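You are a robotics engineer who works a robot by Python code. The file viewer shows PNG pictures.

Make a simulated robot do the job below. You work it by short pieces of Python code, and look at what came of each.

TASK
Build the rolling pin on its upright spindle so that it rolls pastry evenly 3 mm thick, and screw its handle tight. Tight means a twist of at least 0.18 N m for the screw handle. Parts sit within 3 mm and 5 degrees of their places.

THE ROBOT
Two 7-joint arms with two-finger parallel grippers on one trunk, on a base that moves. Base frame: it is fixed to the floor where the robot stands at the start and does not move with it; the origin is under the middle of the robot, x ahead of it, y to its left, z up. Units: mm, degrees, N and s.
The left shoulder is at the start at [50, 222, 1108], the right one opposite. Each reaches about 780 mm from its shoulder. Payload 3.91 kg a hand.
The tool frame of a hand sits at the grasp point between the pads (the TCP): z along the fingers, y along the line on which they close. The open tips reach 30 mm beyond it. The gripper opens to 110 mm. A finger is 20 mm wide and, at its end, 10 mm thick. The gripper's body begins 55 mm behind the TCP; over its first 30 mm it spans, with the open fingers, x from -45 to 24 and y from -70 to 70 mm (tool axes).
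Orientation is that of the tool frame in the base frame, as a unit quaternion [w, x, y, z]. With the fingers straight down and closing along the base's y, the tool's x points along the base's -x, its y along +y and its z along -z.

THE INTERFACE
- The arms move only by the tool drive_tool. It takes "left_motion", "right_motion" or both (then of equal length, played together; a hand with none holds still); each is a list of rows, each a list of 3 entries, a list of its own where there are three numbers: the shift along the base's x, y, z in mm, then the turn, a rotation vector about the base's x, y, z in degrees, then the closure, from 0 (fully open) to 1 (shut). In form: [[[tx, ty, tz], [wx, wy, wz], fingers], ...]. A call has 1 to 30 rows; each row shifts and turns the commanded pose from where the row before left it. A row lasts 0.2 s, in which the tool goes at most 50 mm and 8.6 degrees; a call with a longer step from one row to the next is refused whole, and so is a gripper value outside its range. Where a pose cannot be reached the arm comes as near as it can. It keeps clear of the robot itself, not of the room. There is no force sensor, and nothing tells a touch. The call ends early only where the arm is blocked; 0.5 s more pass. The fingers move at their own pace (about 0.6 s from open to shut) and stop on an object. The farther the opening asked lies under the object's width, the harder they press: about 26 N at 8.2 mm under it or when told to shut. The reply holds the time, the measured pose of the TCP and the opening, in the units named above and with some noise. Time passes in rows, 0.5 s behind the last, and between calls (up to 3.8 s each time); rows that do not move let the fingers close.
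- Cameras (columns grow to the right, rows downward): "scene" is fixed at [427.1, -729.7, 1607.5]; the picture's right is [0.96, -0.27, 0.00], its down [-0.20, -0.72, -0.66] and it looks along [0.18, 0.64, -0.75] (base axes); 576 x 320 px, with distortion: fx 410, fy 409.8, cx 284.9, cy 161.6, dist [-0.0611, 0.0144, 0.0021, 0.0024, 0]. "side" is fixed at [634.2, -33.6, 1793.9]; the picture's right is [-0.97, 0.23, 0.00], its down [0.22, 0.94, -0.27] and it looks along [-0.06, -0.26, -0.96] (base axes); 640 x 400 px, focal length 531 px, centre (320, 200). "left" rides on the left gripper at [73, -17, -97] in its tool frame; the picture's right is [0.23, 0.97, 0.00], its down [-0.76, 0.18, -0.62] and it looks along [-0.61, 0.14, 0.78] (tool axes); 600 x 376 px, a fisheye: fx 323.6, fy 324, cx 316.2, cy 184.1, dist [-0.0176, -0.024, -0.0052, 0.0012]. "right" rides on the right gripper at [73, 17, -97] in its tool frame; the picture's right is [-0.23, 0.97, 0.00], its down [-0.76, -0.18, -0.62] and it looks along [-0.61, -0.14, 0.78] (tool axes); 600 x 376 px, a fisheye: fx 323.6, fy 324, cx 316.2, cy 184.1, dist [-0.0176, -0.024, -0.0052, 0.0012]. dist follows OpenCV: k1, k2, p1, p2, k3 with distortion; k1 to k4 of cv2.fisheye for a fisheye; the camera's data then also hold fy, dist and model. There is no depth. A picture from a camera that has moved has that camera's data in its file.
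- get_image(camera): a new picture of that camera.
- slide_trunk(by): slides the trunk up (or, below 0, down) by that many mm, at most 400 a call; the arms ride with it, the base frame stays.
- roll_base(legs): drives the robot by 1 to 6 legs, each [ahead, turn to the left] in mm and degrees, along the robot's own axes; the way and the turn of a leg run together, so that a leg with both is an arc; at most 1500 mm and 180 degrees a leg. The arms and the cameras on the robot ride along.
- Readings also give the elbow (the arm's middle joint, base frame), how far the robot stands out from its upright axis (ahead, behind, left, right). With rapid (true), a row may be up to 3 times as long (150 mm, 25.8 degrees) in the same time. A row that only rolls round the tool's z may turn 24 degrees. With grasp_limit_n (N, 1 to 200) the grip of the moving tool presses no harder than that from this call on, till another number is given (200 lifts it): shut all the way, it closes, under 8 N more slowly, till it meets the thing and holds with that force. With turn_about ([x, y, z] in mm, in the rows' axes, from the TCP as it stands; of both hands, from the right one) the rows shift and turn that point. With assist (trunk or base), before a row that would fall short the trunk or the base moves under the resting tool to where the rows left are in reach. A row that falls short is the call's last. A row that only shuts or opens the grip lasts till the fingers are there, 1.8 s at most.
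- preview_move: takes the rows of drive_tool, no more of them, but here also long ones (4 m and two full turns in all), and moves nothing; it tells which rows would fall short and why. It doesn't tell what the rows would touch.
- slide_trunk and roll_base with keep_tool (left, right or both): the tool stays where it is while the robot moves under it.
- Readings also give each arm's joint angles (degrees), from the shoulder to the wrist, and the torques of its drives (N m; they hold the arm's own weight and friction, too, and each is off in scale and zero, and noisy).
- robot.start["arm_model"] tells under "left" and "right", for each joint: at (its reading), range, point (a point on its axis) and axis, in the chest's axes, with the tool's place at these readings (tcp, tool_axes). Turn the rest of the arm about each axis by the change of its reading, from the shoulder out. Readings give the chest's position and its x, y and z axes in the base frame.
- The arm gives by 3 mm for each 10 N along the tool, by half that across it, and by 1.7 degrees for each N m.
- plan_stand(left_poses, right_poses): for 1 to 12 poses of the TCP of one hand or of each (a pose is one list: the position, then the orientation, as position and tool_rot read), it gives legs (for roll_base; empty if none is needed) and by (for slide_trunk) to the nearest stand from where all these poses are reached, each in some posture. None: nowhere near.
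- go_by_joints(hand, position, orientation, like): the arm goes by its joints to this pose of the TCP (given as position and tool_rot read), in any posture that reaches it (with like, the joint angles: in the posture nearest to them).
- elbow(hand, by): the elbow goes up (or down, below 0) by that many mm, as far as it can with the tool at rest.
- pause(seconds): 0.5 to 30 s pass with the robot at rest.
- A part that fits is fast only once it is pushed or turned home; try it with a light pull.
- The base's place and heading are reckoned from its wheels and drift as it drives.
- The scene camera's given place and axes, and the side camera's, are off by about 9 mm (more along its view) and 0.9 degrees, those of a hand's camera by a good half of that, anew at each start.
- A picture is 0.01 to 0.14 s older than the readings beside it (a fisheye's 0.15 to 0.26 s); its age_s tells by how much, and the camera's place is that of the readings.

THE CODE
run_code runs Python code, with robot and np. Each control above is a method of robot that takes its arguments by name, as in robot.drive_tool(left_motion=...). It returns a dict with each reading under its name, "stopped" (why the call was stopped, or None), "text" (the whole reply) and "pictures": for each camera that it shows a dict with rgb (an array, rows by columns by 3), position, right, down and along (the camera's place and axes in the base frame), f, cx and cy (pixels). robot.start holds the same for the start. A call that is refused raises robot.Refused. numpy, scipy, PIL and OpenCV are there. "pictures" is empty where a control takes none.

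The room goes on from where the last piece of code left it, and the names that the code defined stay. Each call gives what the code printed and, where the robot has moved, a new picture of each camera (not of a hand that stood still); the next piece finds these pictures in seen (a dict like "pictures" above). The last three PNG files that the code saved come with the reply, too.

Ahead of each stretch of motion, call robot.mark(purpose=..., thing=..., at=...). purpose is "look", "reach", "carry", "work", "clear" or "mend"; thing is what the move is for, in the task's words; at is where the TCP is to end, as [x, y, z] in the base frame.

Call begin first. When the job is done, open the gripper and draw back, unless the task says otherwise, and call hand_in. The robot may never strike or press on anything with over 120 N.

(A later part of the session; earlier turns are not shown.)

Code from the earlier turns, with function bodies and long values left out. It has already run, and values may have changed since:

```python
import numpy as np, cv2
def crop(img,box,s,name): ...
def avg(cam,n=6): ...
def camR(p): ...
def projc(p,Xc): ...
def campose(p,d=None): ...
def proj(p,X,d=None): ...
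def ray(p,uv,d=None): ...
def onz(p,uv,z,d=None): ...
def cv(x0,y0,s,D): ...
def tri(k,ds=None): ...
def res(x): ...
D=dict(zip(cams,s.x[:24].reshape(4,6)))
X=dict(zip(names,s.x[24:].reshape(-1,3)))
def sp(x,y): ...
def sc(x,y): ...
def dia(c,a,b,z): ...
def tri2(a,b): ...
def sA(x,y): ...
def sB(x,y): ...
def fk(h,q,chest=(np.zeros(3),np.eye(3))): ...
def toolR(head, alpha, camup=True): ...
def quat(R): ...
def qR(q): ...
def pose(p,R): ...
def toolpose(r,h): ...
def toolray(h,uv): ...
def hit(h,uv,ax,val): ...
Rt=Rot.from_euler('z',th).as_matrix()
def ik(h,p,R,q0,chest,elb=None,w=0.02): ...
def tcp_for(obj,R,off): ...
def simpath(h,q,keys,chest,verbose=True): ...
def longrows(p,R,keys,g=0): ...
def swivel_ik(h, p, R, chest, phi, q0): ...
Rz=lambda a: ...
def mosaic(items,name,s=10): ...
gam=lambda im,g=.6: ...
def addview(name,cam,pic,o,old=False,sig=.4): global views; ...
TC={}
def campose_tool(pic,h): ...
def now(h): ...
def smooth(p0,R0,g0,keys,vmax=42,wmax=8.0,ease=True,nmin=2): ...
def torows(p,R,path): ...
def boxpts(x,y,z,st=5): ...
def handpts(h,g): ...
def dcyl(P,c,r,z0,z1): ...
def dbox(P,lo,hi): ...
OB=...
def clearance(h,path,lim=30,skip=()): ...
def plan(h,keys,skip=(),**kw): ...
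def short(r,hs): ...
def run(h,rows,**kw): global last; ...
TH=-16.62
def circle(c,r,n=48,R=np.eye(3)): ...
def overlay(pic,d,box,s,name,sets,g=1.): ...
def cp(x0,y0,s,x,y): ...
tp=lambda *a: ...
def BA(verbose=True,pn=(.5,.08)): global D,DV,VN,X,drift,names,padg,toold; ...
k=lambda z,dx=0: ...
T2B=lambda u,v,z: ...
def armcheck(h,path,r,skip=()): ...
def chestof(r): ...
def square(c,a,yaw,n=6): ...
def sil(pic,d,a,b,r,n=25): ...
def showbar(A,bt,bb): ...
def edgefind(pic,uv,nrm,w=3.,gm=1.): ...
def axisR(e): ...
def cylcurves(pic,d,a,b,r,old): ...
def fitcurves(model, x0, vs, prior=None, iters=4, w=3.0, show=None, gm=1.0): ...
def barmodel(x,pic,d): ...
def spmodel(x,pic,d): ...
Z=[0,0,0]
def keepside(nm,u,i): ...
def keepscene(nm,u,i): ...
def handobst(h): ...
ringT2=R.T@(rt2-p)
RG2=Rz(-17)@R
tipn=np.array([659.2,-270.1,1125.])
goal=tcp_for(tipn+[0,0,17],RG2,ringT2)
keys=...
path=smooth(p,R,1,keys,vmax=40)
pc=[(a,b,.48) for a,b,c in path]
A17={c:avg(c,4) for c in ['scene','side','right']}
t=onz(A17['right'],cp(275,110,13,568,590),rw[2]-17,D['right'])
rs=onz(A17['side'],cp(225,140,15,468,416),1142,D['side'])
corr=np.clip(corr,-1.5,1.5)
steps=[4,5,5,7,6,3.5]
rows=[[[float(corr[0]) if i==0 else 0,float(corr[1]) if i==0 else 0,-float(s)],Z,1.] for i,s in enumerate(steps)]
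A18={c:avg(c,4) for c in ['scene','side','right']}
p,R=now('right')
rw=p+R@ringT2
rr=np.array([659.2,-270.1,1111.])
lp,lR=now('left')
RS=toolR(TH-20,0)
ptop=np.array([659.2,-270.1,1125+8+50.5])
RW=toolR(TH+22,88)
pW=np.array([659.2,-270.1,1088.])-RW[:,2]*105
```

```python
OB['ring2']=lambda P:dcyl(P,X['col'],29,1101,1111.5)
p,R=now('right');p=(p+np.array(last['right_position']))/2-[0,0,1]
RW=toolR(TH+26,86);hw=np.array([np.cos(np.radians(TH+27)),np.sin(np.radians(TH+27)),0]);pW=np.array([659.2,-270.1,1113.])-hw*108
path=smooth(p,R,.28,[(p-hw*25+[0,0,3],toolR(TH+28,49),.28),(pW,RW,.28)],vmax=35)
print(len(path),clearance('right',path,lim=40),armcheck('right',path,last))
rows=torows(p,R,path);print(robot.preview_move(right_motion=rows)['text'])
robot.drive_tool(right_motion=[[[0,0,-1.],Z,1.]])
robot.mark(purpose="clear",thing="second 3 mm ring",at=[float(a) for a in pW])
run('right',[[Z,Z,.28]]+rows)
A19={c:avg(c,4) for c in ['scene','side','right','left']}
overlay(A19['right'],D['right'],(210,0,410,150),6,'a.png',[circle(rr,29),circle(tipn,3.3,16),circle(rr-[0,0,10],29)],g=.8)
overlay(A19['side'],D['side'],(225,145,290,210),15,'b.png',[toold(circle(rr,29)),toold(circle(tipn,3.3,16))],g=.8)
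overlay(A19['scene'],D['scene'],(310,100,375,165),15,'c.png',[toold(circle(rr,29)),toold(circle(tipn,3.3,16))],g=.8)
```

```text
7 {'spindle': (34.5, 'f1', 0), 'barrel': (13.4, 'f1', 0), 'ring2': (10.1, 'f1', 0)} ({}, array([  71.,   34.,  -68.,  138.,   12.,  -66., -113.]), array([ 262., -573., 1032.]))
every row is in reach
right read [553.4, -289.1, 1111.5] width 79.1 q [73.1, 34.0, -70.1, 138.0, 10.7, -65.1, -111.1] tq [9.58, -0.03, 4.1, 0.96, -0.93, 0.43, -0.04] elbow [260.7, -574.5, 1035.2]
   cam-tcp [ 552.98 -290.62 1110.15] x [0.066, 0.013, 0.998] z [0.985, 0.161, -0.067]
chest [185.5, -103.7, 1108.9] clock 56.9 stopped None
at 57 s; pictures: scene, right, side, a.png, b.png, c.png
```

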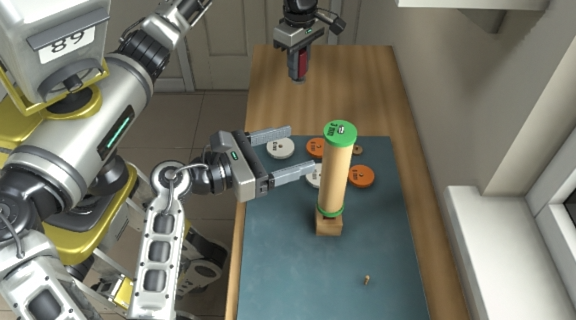

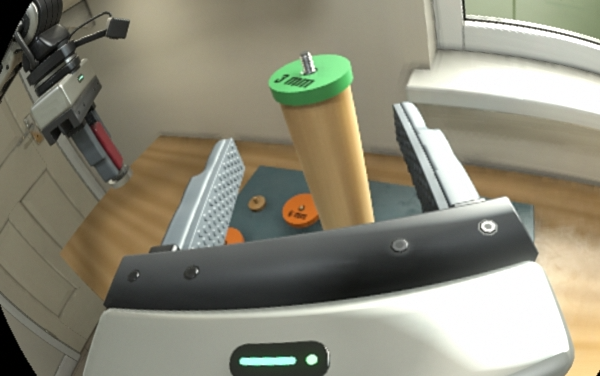

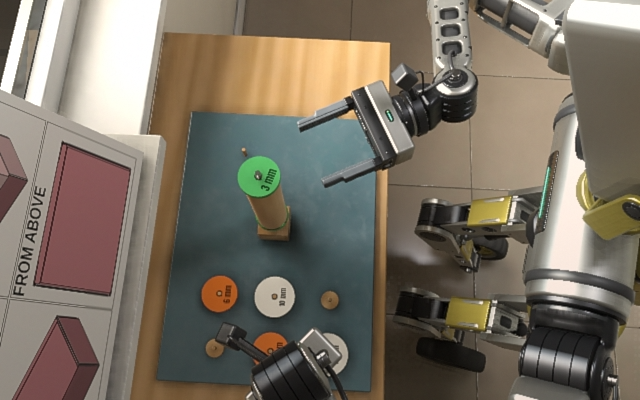

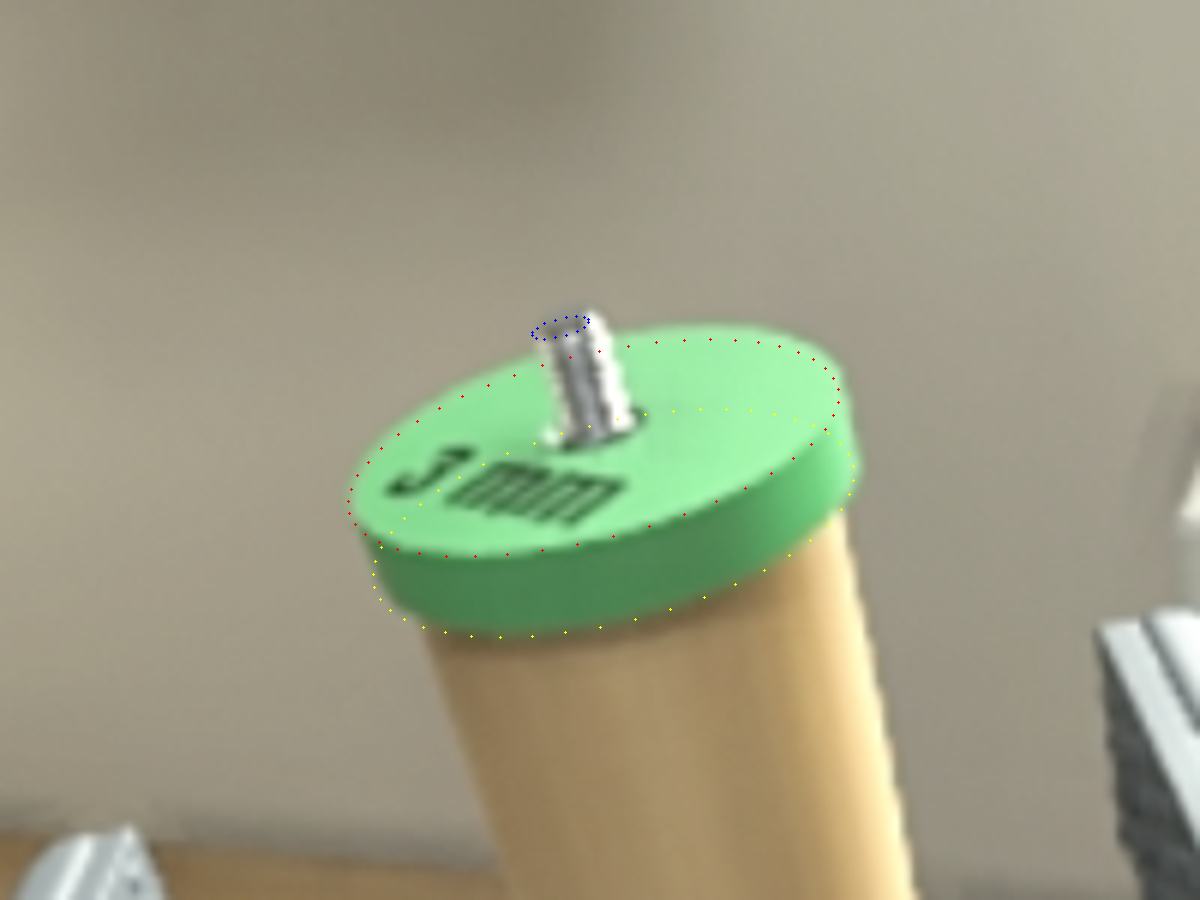

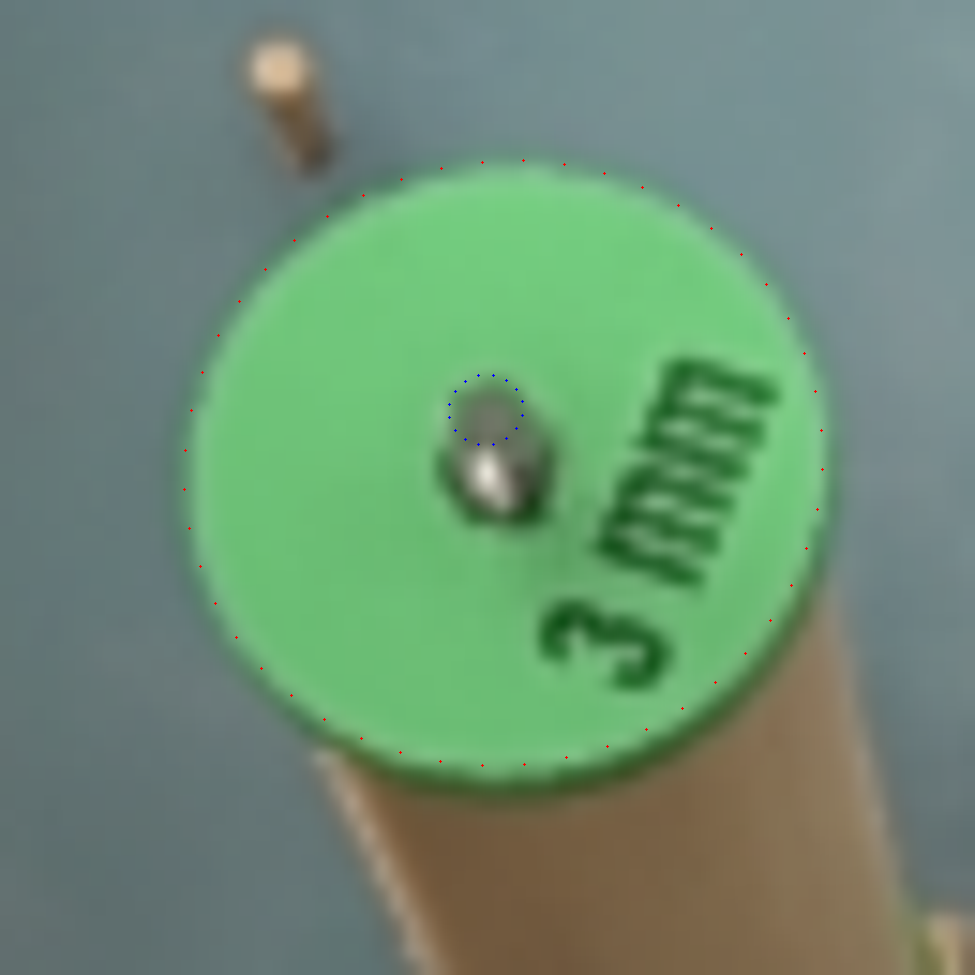

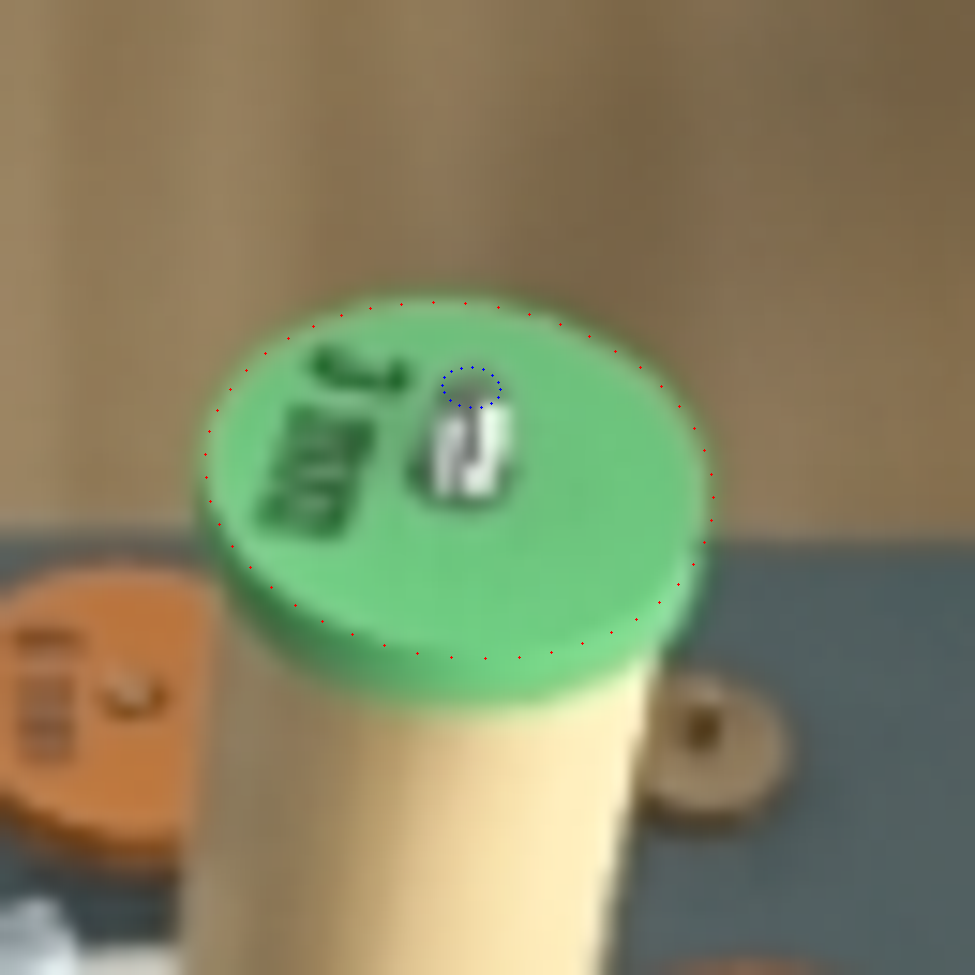

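```python
tc=dict(TC['left']);tc['rgb']=A19['left']['rgb'];tc['rgbf']=A19['left']['rgbf']
def hmodel(x0,zt=-29.2,zb=50.5):
    return [square(np.array([x0,0,zt]),10.3,0,12),square(np.array([x0,0,zt+2.7]),13,0,12),square(np.array([x0,0,zb-9]),13,0,12),circle([x0,0,zb],16),circle([x0,0,zb-6],16)]
overlay(tc,D['left'],(230,65,370,275),6,'a.png',hmodel(1.5),g=.6)
OB['lefthand']=lambda P:np.full(len(P),999.);OB['righthand']=handobst('right')
lp,lR=now('left');RS=toolR(TH-20,0)
ptop=np.array([659.0,-270.0,1125+7+50.5])-RS@np.array([1.5,0,0])
path=smooth(lp,lR,1,[(T2B(-48,110,1172),toolR(TH-44,0),1),(T2B(-18,35,1188),toolR(TH-36,0),1),(ptop,RS,1)],vmax=40);pc=[(a,b,.77) for a,b,c in path]
print(len(path),clearance('left',pc,lim=60),armcheck('left',pc,last))
print([tuple(round(float(OB[k](np.r_[circle(a-[0,0,50.5],17),[a-[0,0,50.5]]]).min())) for k in('ring2','spindle','righthand')) for a,b,c in path])
print(clearance('left',[(ptop-[0,0,10],Rz(-a)@RS,.5) for a in range(0,181,15)],lim=60))
```

```text
11 {'shelf': (2.5, 'cam', 6), 'spindle': (27.7, 'f2', 10), 'barrel': (51.5, 'f1', 10), 'ring2': (41.0, 'f1', 10)} ({'shelf': (24.9, 10)}, array([ 132.,   11., -114.,   58.,  -48.,  102.,   35.]), array([ 553.,   -9., 1302.]))
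[(217, 232, 229), (189, 208, 200), (157, 180, 169), (125, 150, 139), (92, 117, 109), (60, 82, 82), (32, 48, 66), (26, 18, 63), (25, 11, 65), (23, 8, 68), (20, 6, 69)]
{'spindle': (26.7, 'f2', 6), 'barrel': (41.5, 'f1', 0), 'ring2': (31.0, 'f1', 0), 'righthand': (51.8, 'f1', 4), 'shelf': (19.3, 'wrist', 12)}
at 57 s; pictures: a.png
```

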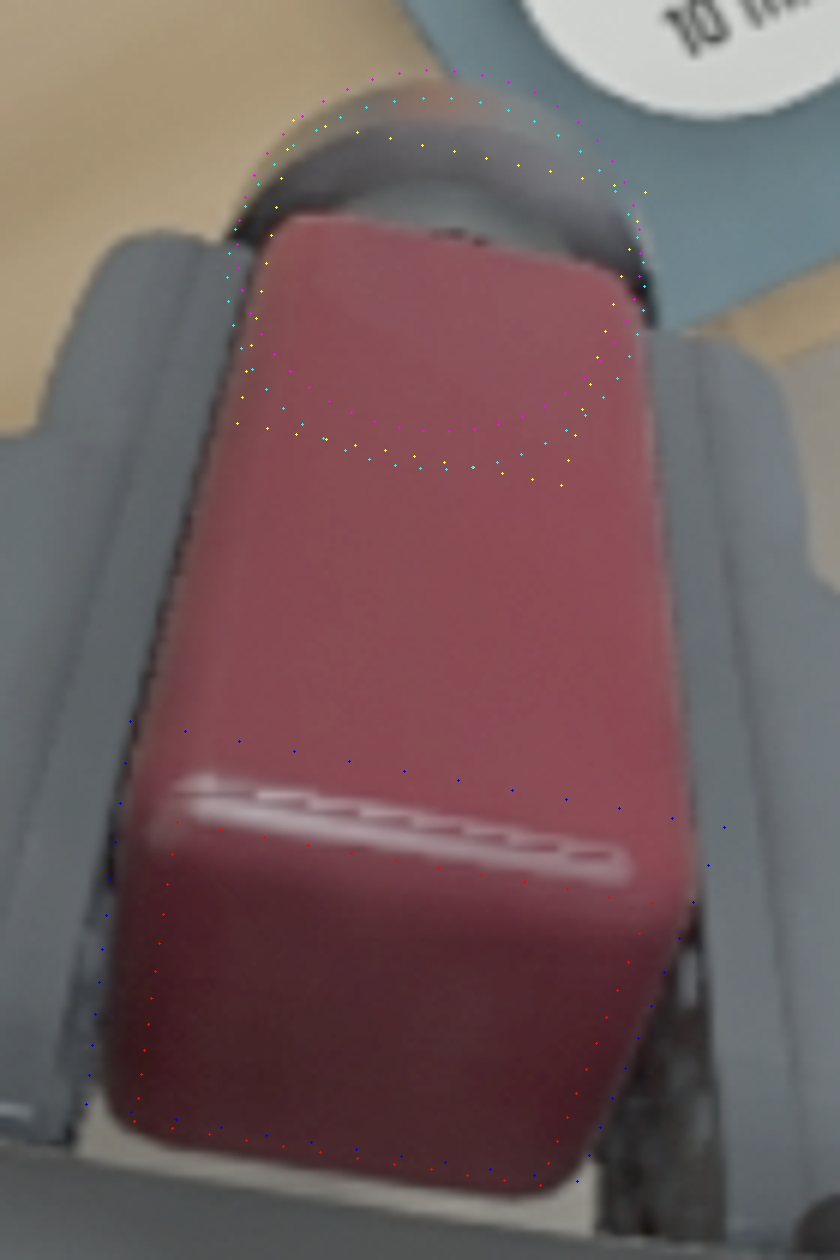

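```python
hoff=np.array([0.6,0,0])
ptop=np.array([659.0,-270.0,1125+7+50.5])-RS@hoff
path=smooth(lp,lR,1,[(T2B(-68,120,1168),toolR(TH-50,0),1),(T2B(-48,28,1192),toolR(TH-46,0),1),(ptop,RS,1)],vmax=40);pc=[(a,b,.77) for a,b,c in path]
print(len(path),clearance('left',pc,lim=60),armcheck('left',pc,last))
print([tuple(round(float(OB[k](np.r_[circle(a-[0,0,50.5],17),[a-[0,0,50.5]]]).min())) for k in('ring2','spindle','righthand')) for a,b,c in path])
print([clearance('left',[a],lim=200).get('shelf') for a in pc])
rows=torows(lp,lR,path);print(robot.preview_move(left_motion=rows)['text'])
```

```text
12 {'shelf': (18.8, 'wrist', 11), 'ring2': (41.0, 'f1', 11), 'righthand': (49.1, 'f1', 7), 'spindle': (27.7, 'f2', 11), 'barrel': (51.5, 'f1', 11)} ({'shelf': (24.3, 11)}, array([ 132.,   11., -115.,   57.,  -48.,  101.,   34.]), array([ 552.,  -10., 1302.]))
[(217, 232, 228), (188, 208, 198), (156, 180, 164), (125, 149, 131), (92, 117, 98), (61, 83, 66), (38, 52, 43), (30, 32, 38), (29, 20, 42), (27, 12, 54), (23, 9, 64), (20, 6, 69)]
[(80.4, 'wrist', 0), (82.3, 'wrist', 0), (68.7, 'cam', 0), (54.5, 'cam', 0), (43.6, 'cam', 0), (32.0, 'cam', 0), (37.4, 'cam', 0), (45.5, 'cam', 0), (40.7, 'cam', 0), (32.0, 'cam', 0), (24.8, 'wrist', 0), (18.8, 'wrist', 0)]
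every row is in reach
at 57 s; pictures: scene, side
```

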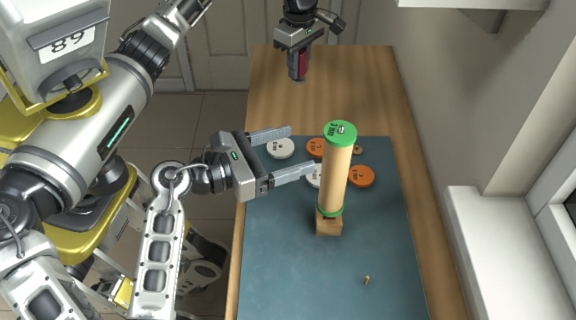

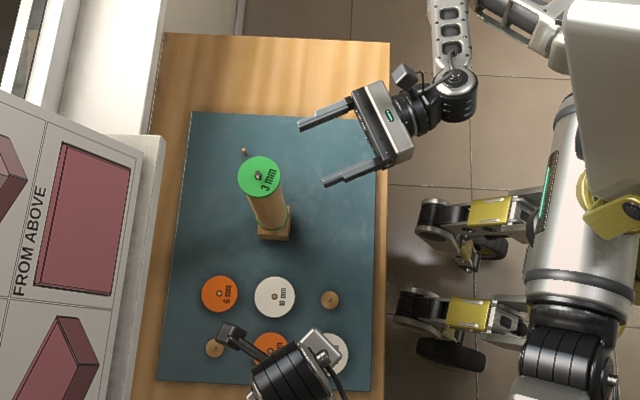

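```python
sc3,err=tri2((165,140),(398,7));rel=Rt.T@(sc3-toold(X['col'])[0]*[1,1,0]);print('shelf corner from the axis',rel,err)
assert rel[0]>59 and rel[1]>33 and rel[2]>1310
robot.mark(purpose="carry",thing="screw handle",at=[float(a) for a in ptop-[0,0,10]])
run('left',rows);print(ptop)
A20={c:avg(c,4) for c in ['scene','side','right','left']}
p,R=now('left');pm=(p+np.array(last['left_position']))/2;hb=pm+R@(hoff+[0,0,50.5]);print('handle bottom',hb)
overlay(A20['right'],D['right'],(250,0,370,115),9,'a.png',[circle(rr,29),circle(tipn,3.3,16),circle(hb,16.5)],g=.8)
overlay(A20['left'],D['left'],(230,20,390,160),7,'b.png',[circle(rr,29),circle(p+R@(hoff+[0,0,50.5]),16.5)],g=.7)
overlay(A20['scene'],D['scene'],(310,85,375,150),15,'c.png',[toold(circle(rr,29)),toold(circle(tipn,3.3,16)),toold(circle(hb,16.5))],g=.8)
```

```text
shelf corner from the axis [  63.31   38.04 1320.63] [np.float64(0.1875449134652942), np.float64(0.1875449134649939)]
left read [657.4, -271.1, 1183.0] width 25.5 q [132.2, 11.0, -113.7, 57.0, -48.3, 101.9, 34.3] tq [16.91, 1.71, 2.87, -2.27, -0.03, 0.21, -0.08] elbow [552.4, -10.6, 1299.6]
   cam-tcp [ 658.31 -270.23 1183.88] x [0.801, -0.599, 0.001] z [0.002, -0.0, -1.0]
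chest [185.5, -103.6, 1109.3] clock 59.7 stopped None
[ 658.52 -269.64 1182.5 ]
handle bottom [ 658.42 -271.04 1132.94]
at 60 s; pictures: scene, left, side, a.png, b.png, c.png
```

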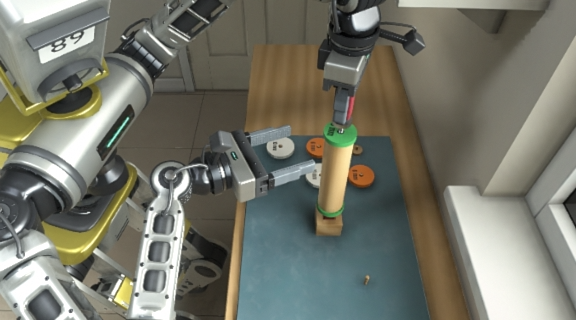

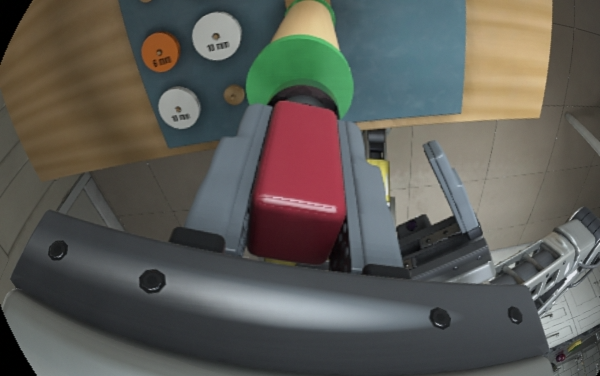

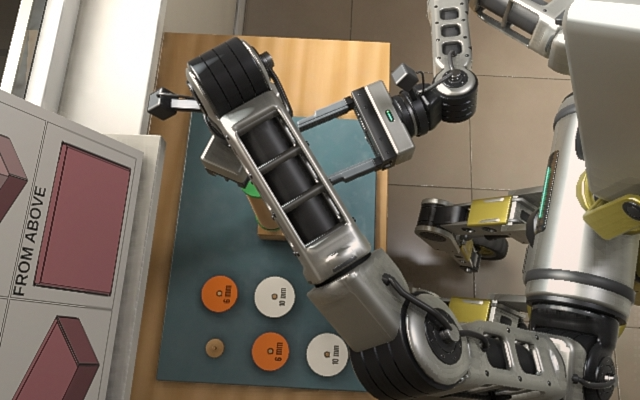

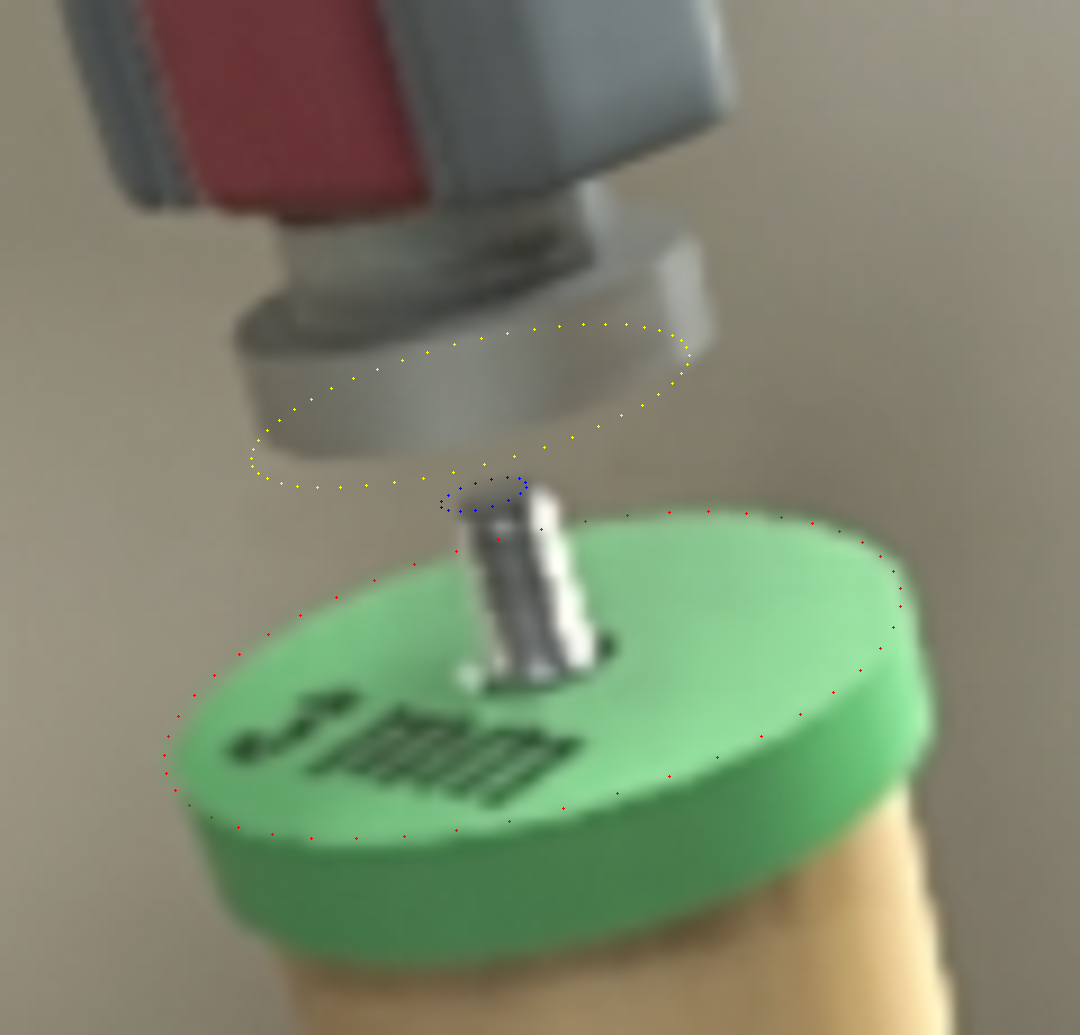

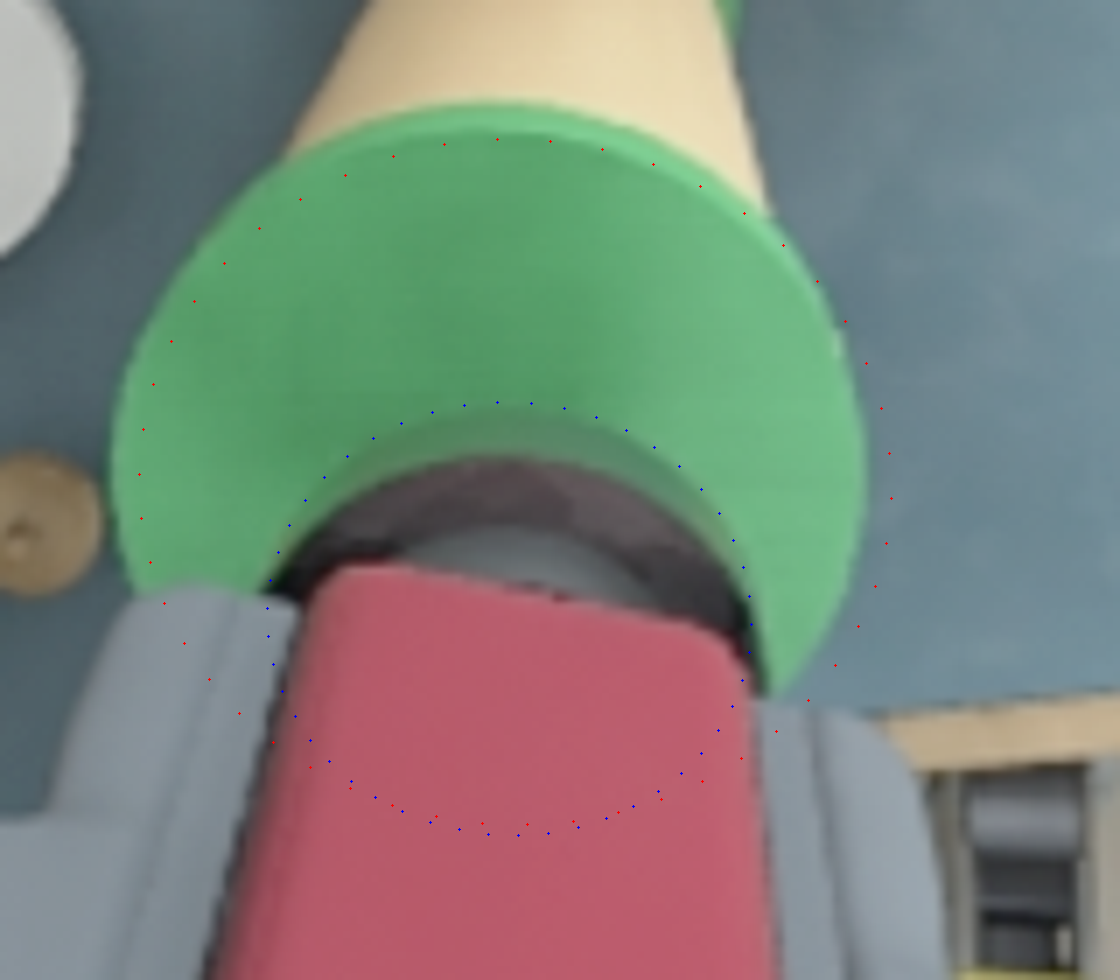

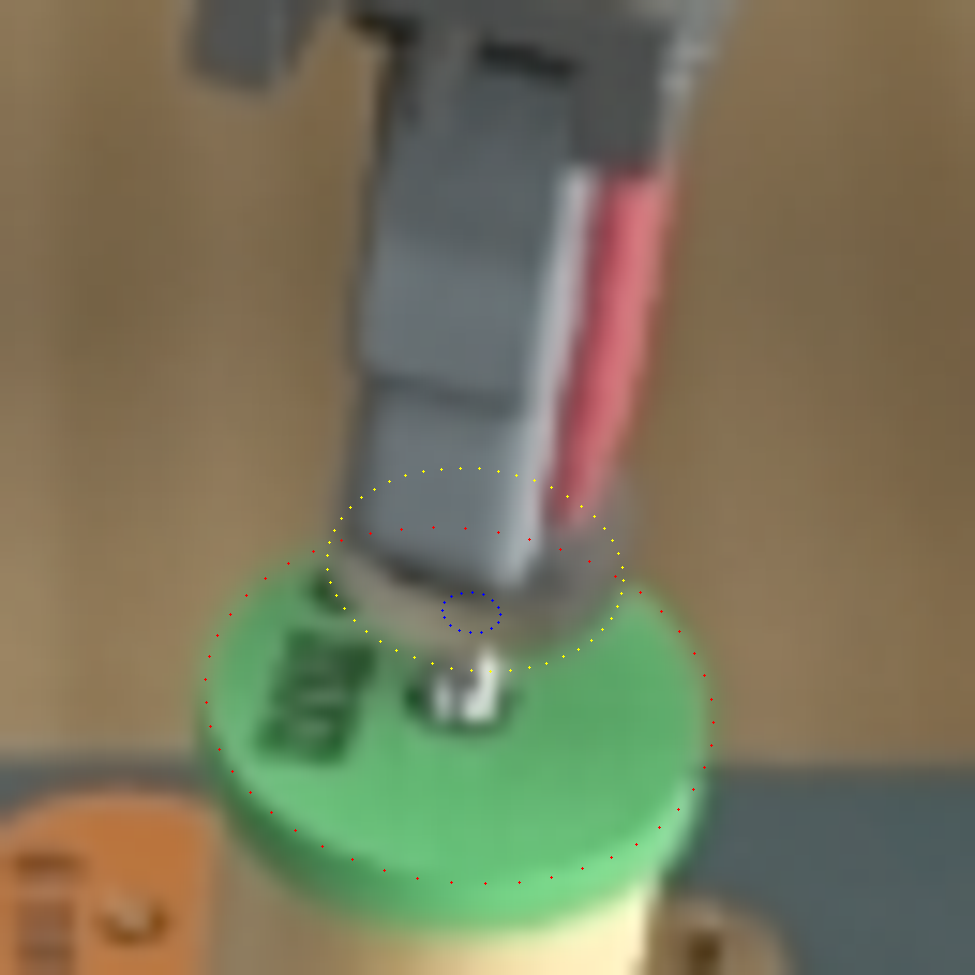

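```python
def arc(c,r,pic,d,half,old=False,n=21,far=False):
    if old:c=toold(c)[0]
    _,C=campose(pic,d);a0=np.arctan2(C[1]-c[1],C[0]-c[0])+(np.pi if far else 0);a=a0+np.radians(np.linspace(-half,half,n))
    return np.array(c)+np.stack([r*np.cos(a),r*np.sin(a),0*a],1)
def anchor(pic,d,half,init=(0,0,0),old=False,zfix=.5):
    m=lambda x,pic,d:dict(top=arc(rr+x,29,pic,d,half,old,50),bot=arc(rr+x-[0,0,10],29,pic,d,55,old,15))
    return fitcurves(m,init,[(pic,d,lambda *a:True)],prior=lambda x:x/[3,3,zfix],w=2.5)
oR=anchor(A20['right'],D['right'],125,(0,-.7,-.5),zfix=2);oL=anchor(A20['left'],D['left'],100,(1.5,1.5,0),zfix=1);oS=anchor(A20['scene'],D['scene'],115,old=True,zfix=1)
print(oR,oL,oS)
tipR=onz(A20['right'],cp(250,0,9,503,498),1125+oR[2],D['right'])-oR;print('tip in right view',tipR)
def colmodel(x,pic,d):
    o,old={id(A20['right']):(oR,False),id(A20['left']):(oL,False),id(A20['scene']):(oS,True)}[id(pic)]
    c=x[:3]+o;r=x[3];out=dict(bot=arc(c,r,pic,d,80,old))
    if not old:
        out['top']=arc(c+[0,0,x[4]],r,pic,d,80)
    if pic is A20['right']:
        s1,s2=sil(pic,d,c+[0,0,1.5],c+[0,0,x[4]-1.5],r,5);out.update(s1=s1,s2=s2)
    return out
xc=fitcurves(colmodel,[658.3,-271.3,1134.5,17,8],[(A20[c],D[c],lambda *a:True) for c in('right','left','scene')],prior=lambda x:[(x[3]-17)/.5,(x[4]-8)/1],w=2,show={0:((260,5,350,95),11,'a.png'),1:((250,60,360,130),10,'b.png'),2:((320,105,365,145),22,'c.png')})
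print(xc)
```

```text
{(0, 'top'): (49, 0.03, 0.46), (0, 'bot'): (15, -0.1, 0.43)}
{(0, 'top'): (50, 0.07, 0.86), (0, 'bot'): (15, -0.1, 0.5)}
{(0, 'top'): (50, 0.07, 0.92), (0, 'bot'): (15, -0.29, 0.39)}
[ 0.28 -0.51 -0.6 ] [1.62 1.51 0.33] [ 1.05  2.13 -1.92]
tip in right view [ 659.1 -270.9 1125. ]
{(0, 'bot'): (15, -0.03, 0.54), (0, 'top'): (20, 0.04, 0.89), (0, 's1'): (5, 0.51, 0.28), (0, 's2'): (5, 0.02, 0.05), (1, 'bot'): (15, -0.14, 0.83), (1, 'top'): (19, -0.03, 0.13), (2, 'bot'): (21, 0.02, 0.76)}
[ 657.39 -272.35 1135.75   16.75    7.98]
at 60 s; pictures: a.png, b.png, c.png
```

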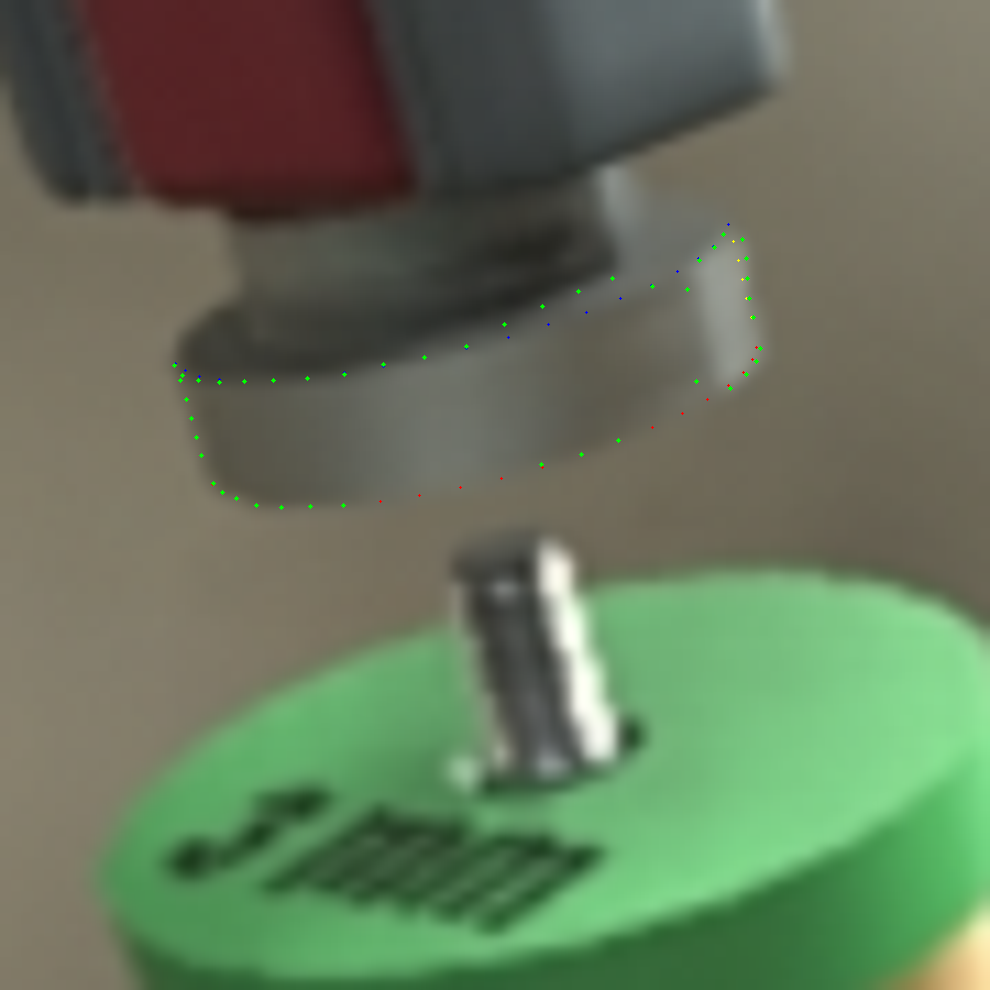

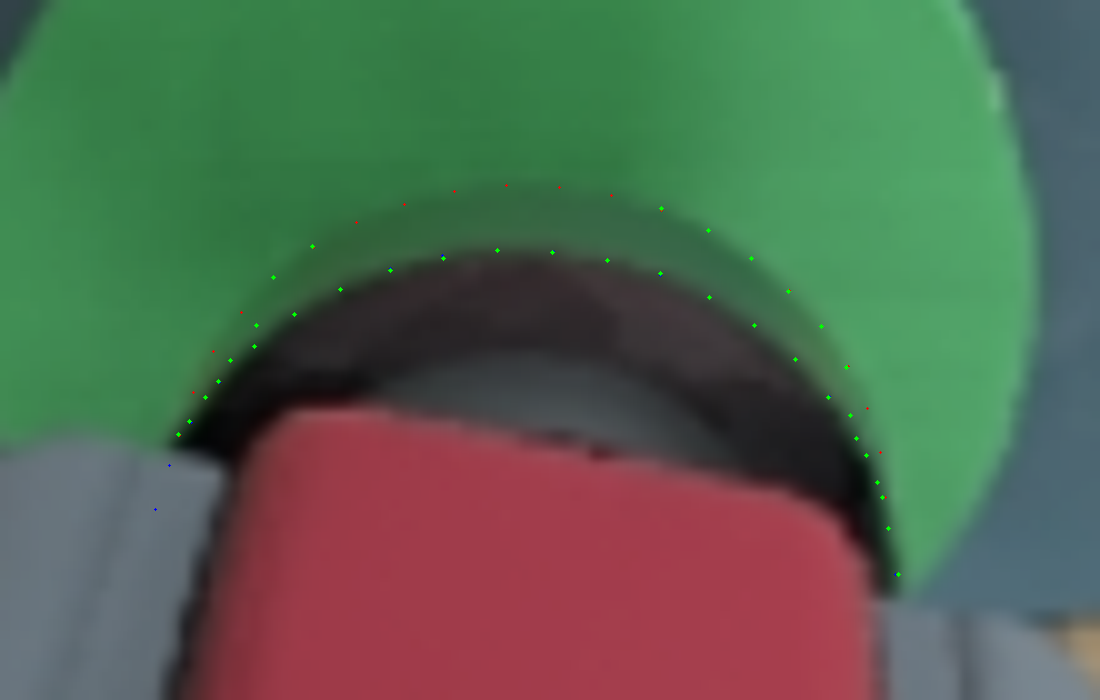

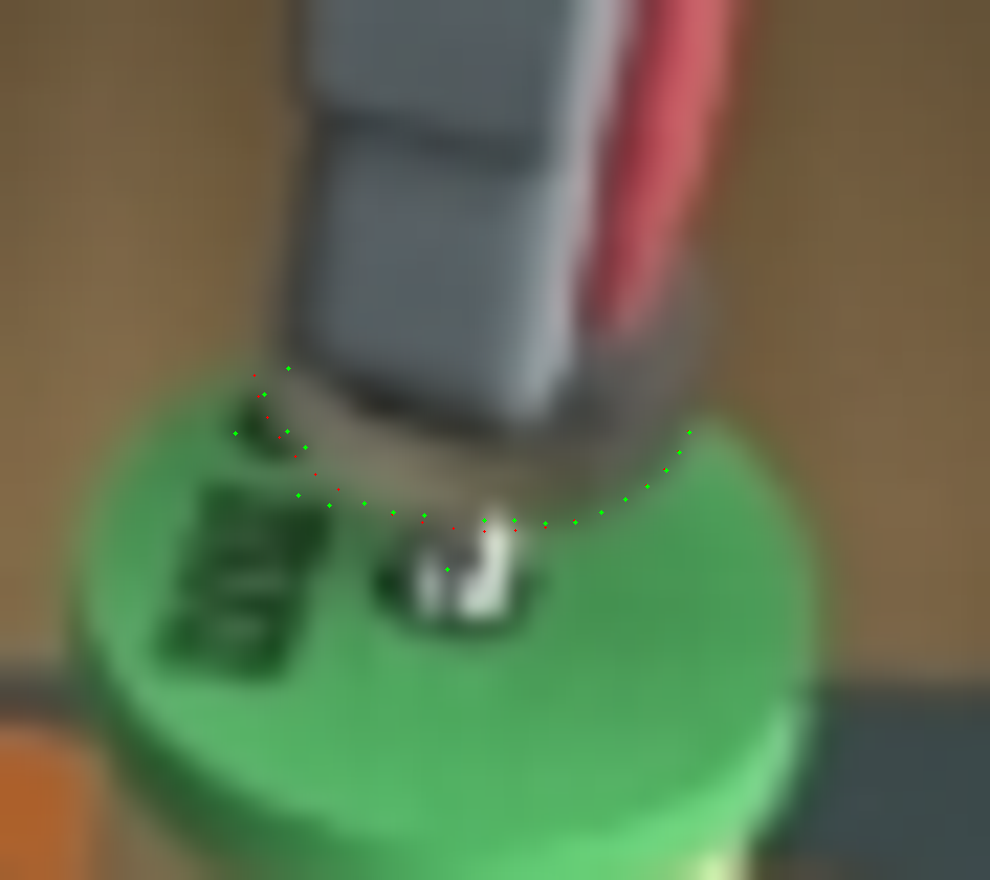

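```python
rows=[[[2.0,1.5,-3],Z,1.],[[0,0,-5],Z,1.],[[0,0,-3.5],Z,1.],[[0,0,-2.5],Z,1.]]
run('left',rows)
def gapfit(pic,init,name='a.png'):
    global oR
    d=D['right'];oR=anchor(pic,d,95,oR,zfix=2)
    def m(x,pic,d):
        c=x+oR;s1,s2=sil(pic,d,c+[0,0,1.5],c+[0,0,6.5],16.75,5)
        return dict(bot=arc(c,16.75,pic,d,80),top=arc(c+[0,0,8],16.75,pic,d,80),s1=s1,s2=s2)
    x=fitcurves(m,init,[(pic,d,lambda *a:True)],prior=lambda x:[(x[0]-659.4)/.3],w=2,show={0:((255,5,365,110),10,name)})
    print('collar',x,'gap',round(x[2]-1111,2));return x
A21={c:avg(c,4) for c in ['right','left']}
xc=gapfit(A21['right'],[659.4,-270.8,1122])
```

```text
left read [659.8, -269.8, 1169.5] width 25.5 q [132.2, 12.1, -115.7, 60.0, -47.5, 99.1, 34.4] tq [16.77, 3.51, 2.6, -2.07, 0.01, -0.03, -0.02] elbow [555.1, -7.0, 1297.6]
   cam-tcp [ 659.78 -267.93 1169.1 ] x [0.8, -0.6, -0.0] z [-0.0, -0.0, -1.0]
chest [185.6, -103.6, 1108.9] clock 60.7 stopped None
{(0, 'top'): (50, 0.09, 0.68), (0, 'bot'): (15, -0.12, 0.42)}
{(0, 'bot'): (21, -0.02, 0.28), (0, 'top'): (20, 0.05, 1.0), (0, 's1'): (5, 0.39, 0.14), (0, 's2'): (5, -0.13, 0.11)}
collar [ 658.86 -271.27 1123.4 ] gap 12.4
at 61 s; pictures: scene, left, side, a.png
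```

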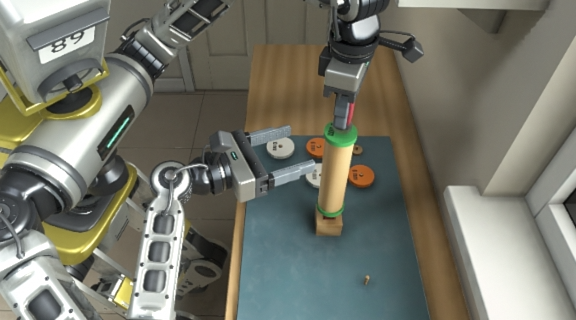

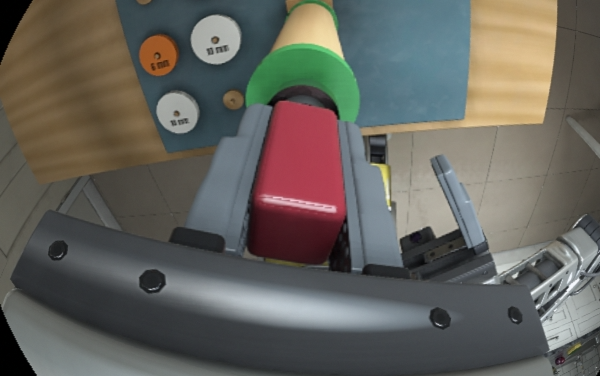

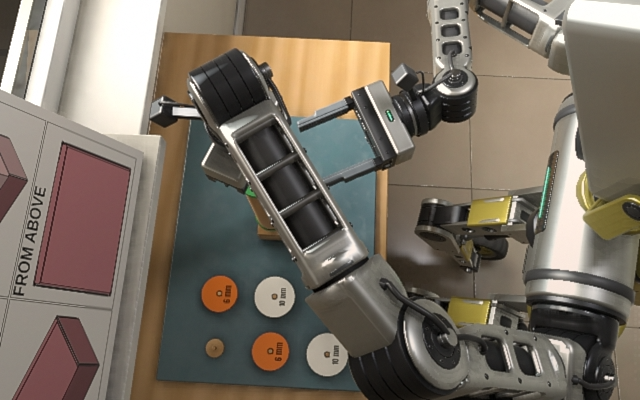

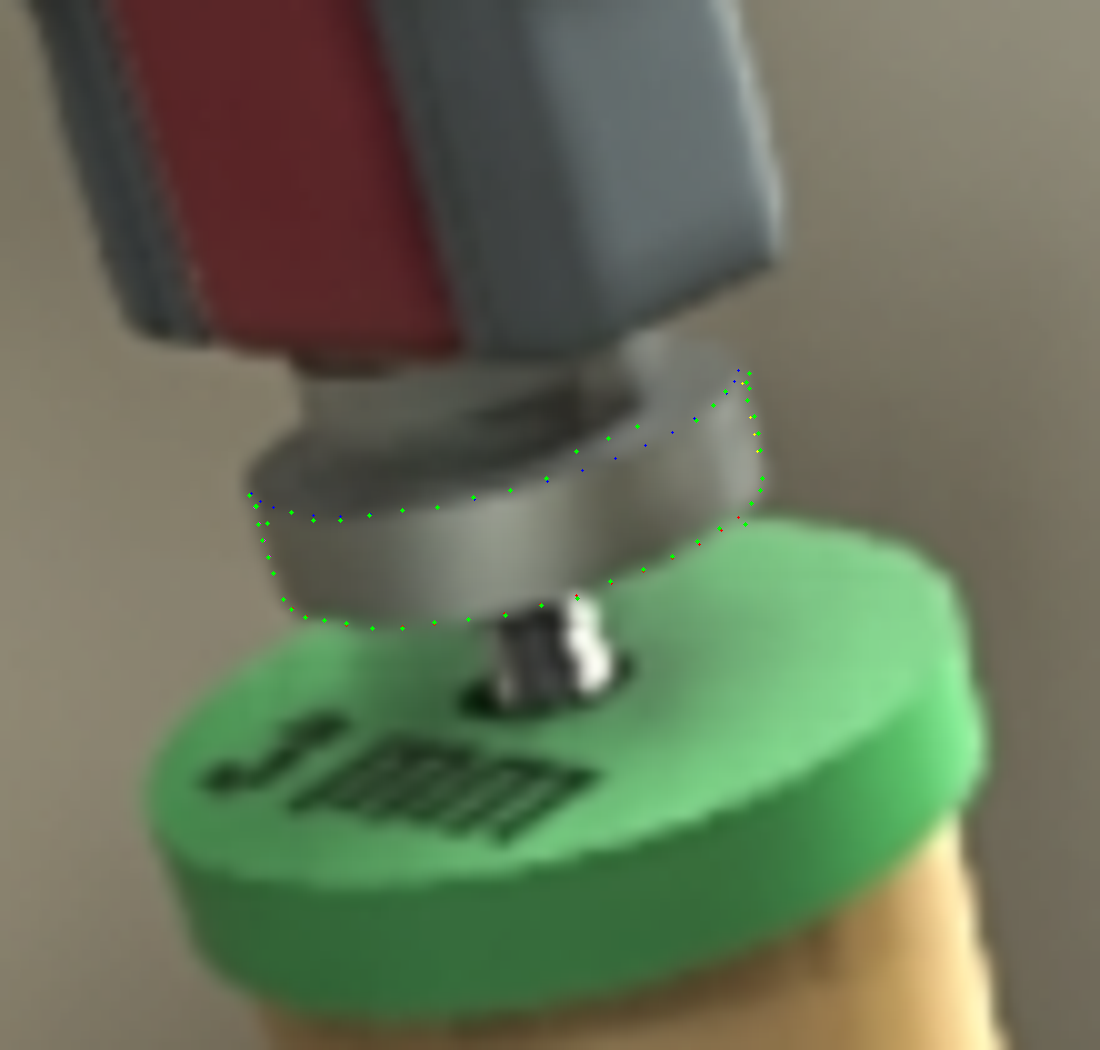

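```python
rows=[[[0.2,0.3,-2.5],Z,1.],[[0,0,-2.5],Z,1.]]
run('left',rows)
A22={c:avg(c,4) for c in ['right','left']}
xc=gapfit(A22['right'],xc-[0,0,3.5])
```

```text
left read [660.9, -267.5, 1162.9] width 25.5 q [132.0, 12.7, -115.7, 61.2, -47.7, 98.3, 34.8] tq [18.06, 2.3, 3.11, -2.98, -0.02, 0.23, -0.07] elbow [558.5, -3.4, 1301.1]
   cam-tcp [ 660.79 -267.23 1164.98] x [0.801, -0.599, -0.0] z [-0.002, -0.002, -1.0]
chest [185.7, -103.8, 1108.8] clock 61.5 stopped None
{(0, 'top'): (49, -0.01, 0.68), (0, 'bot'): (15, -0.03, 0.29)}
{(0, 'bot'): (19, 0.01, 0.61), (0, 'top'): (20, 0.0, 1.05), (0, 's1'): (5, 0.23, 0.09), (0, 's2'): (5, 0.01, 0.06)}
collar [ 657.37 -271.25 1117.72] gap 6.72
at 62 s; pictures: scene, left, side, a.png
```

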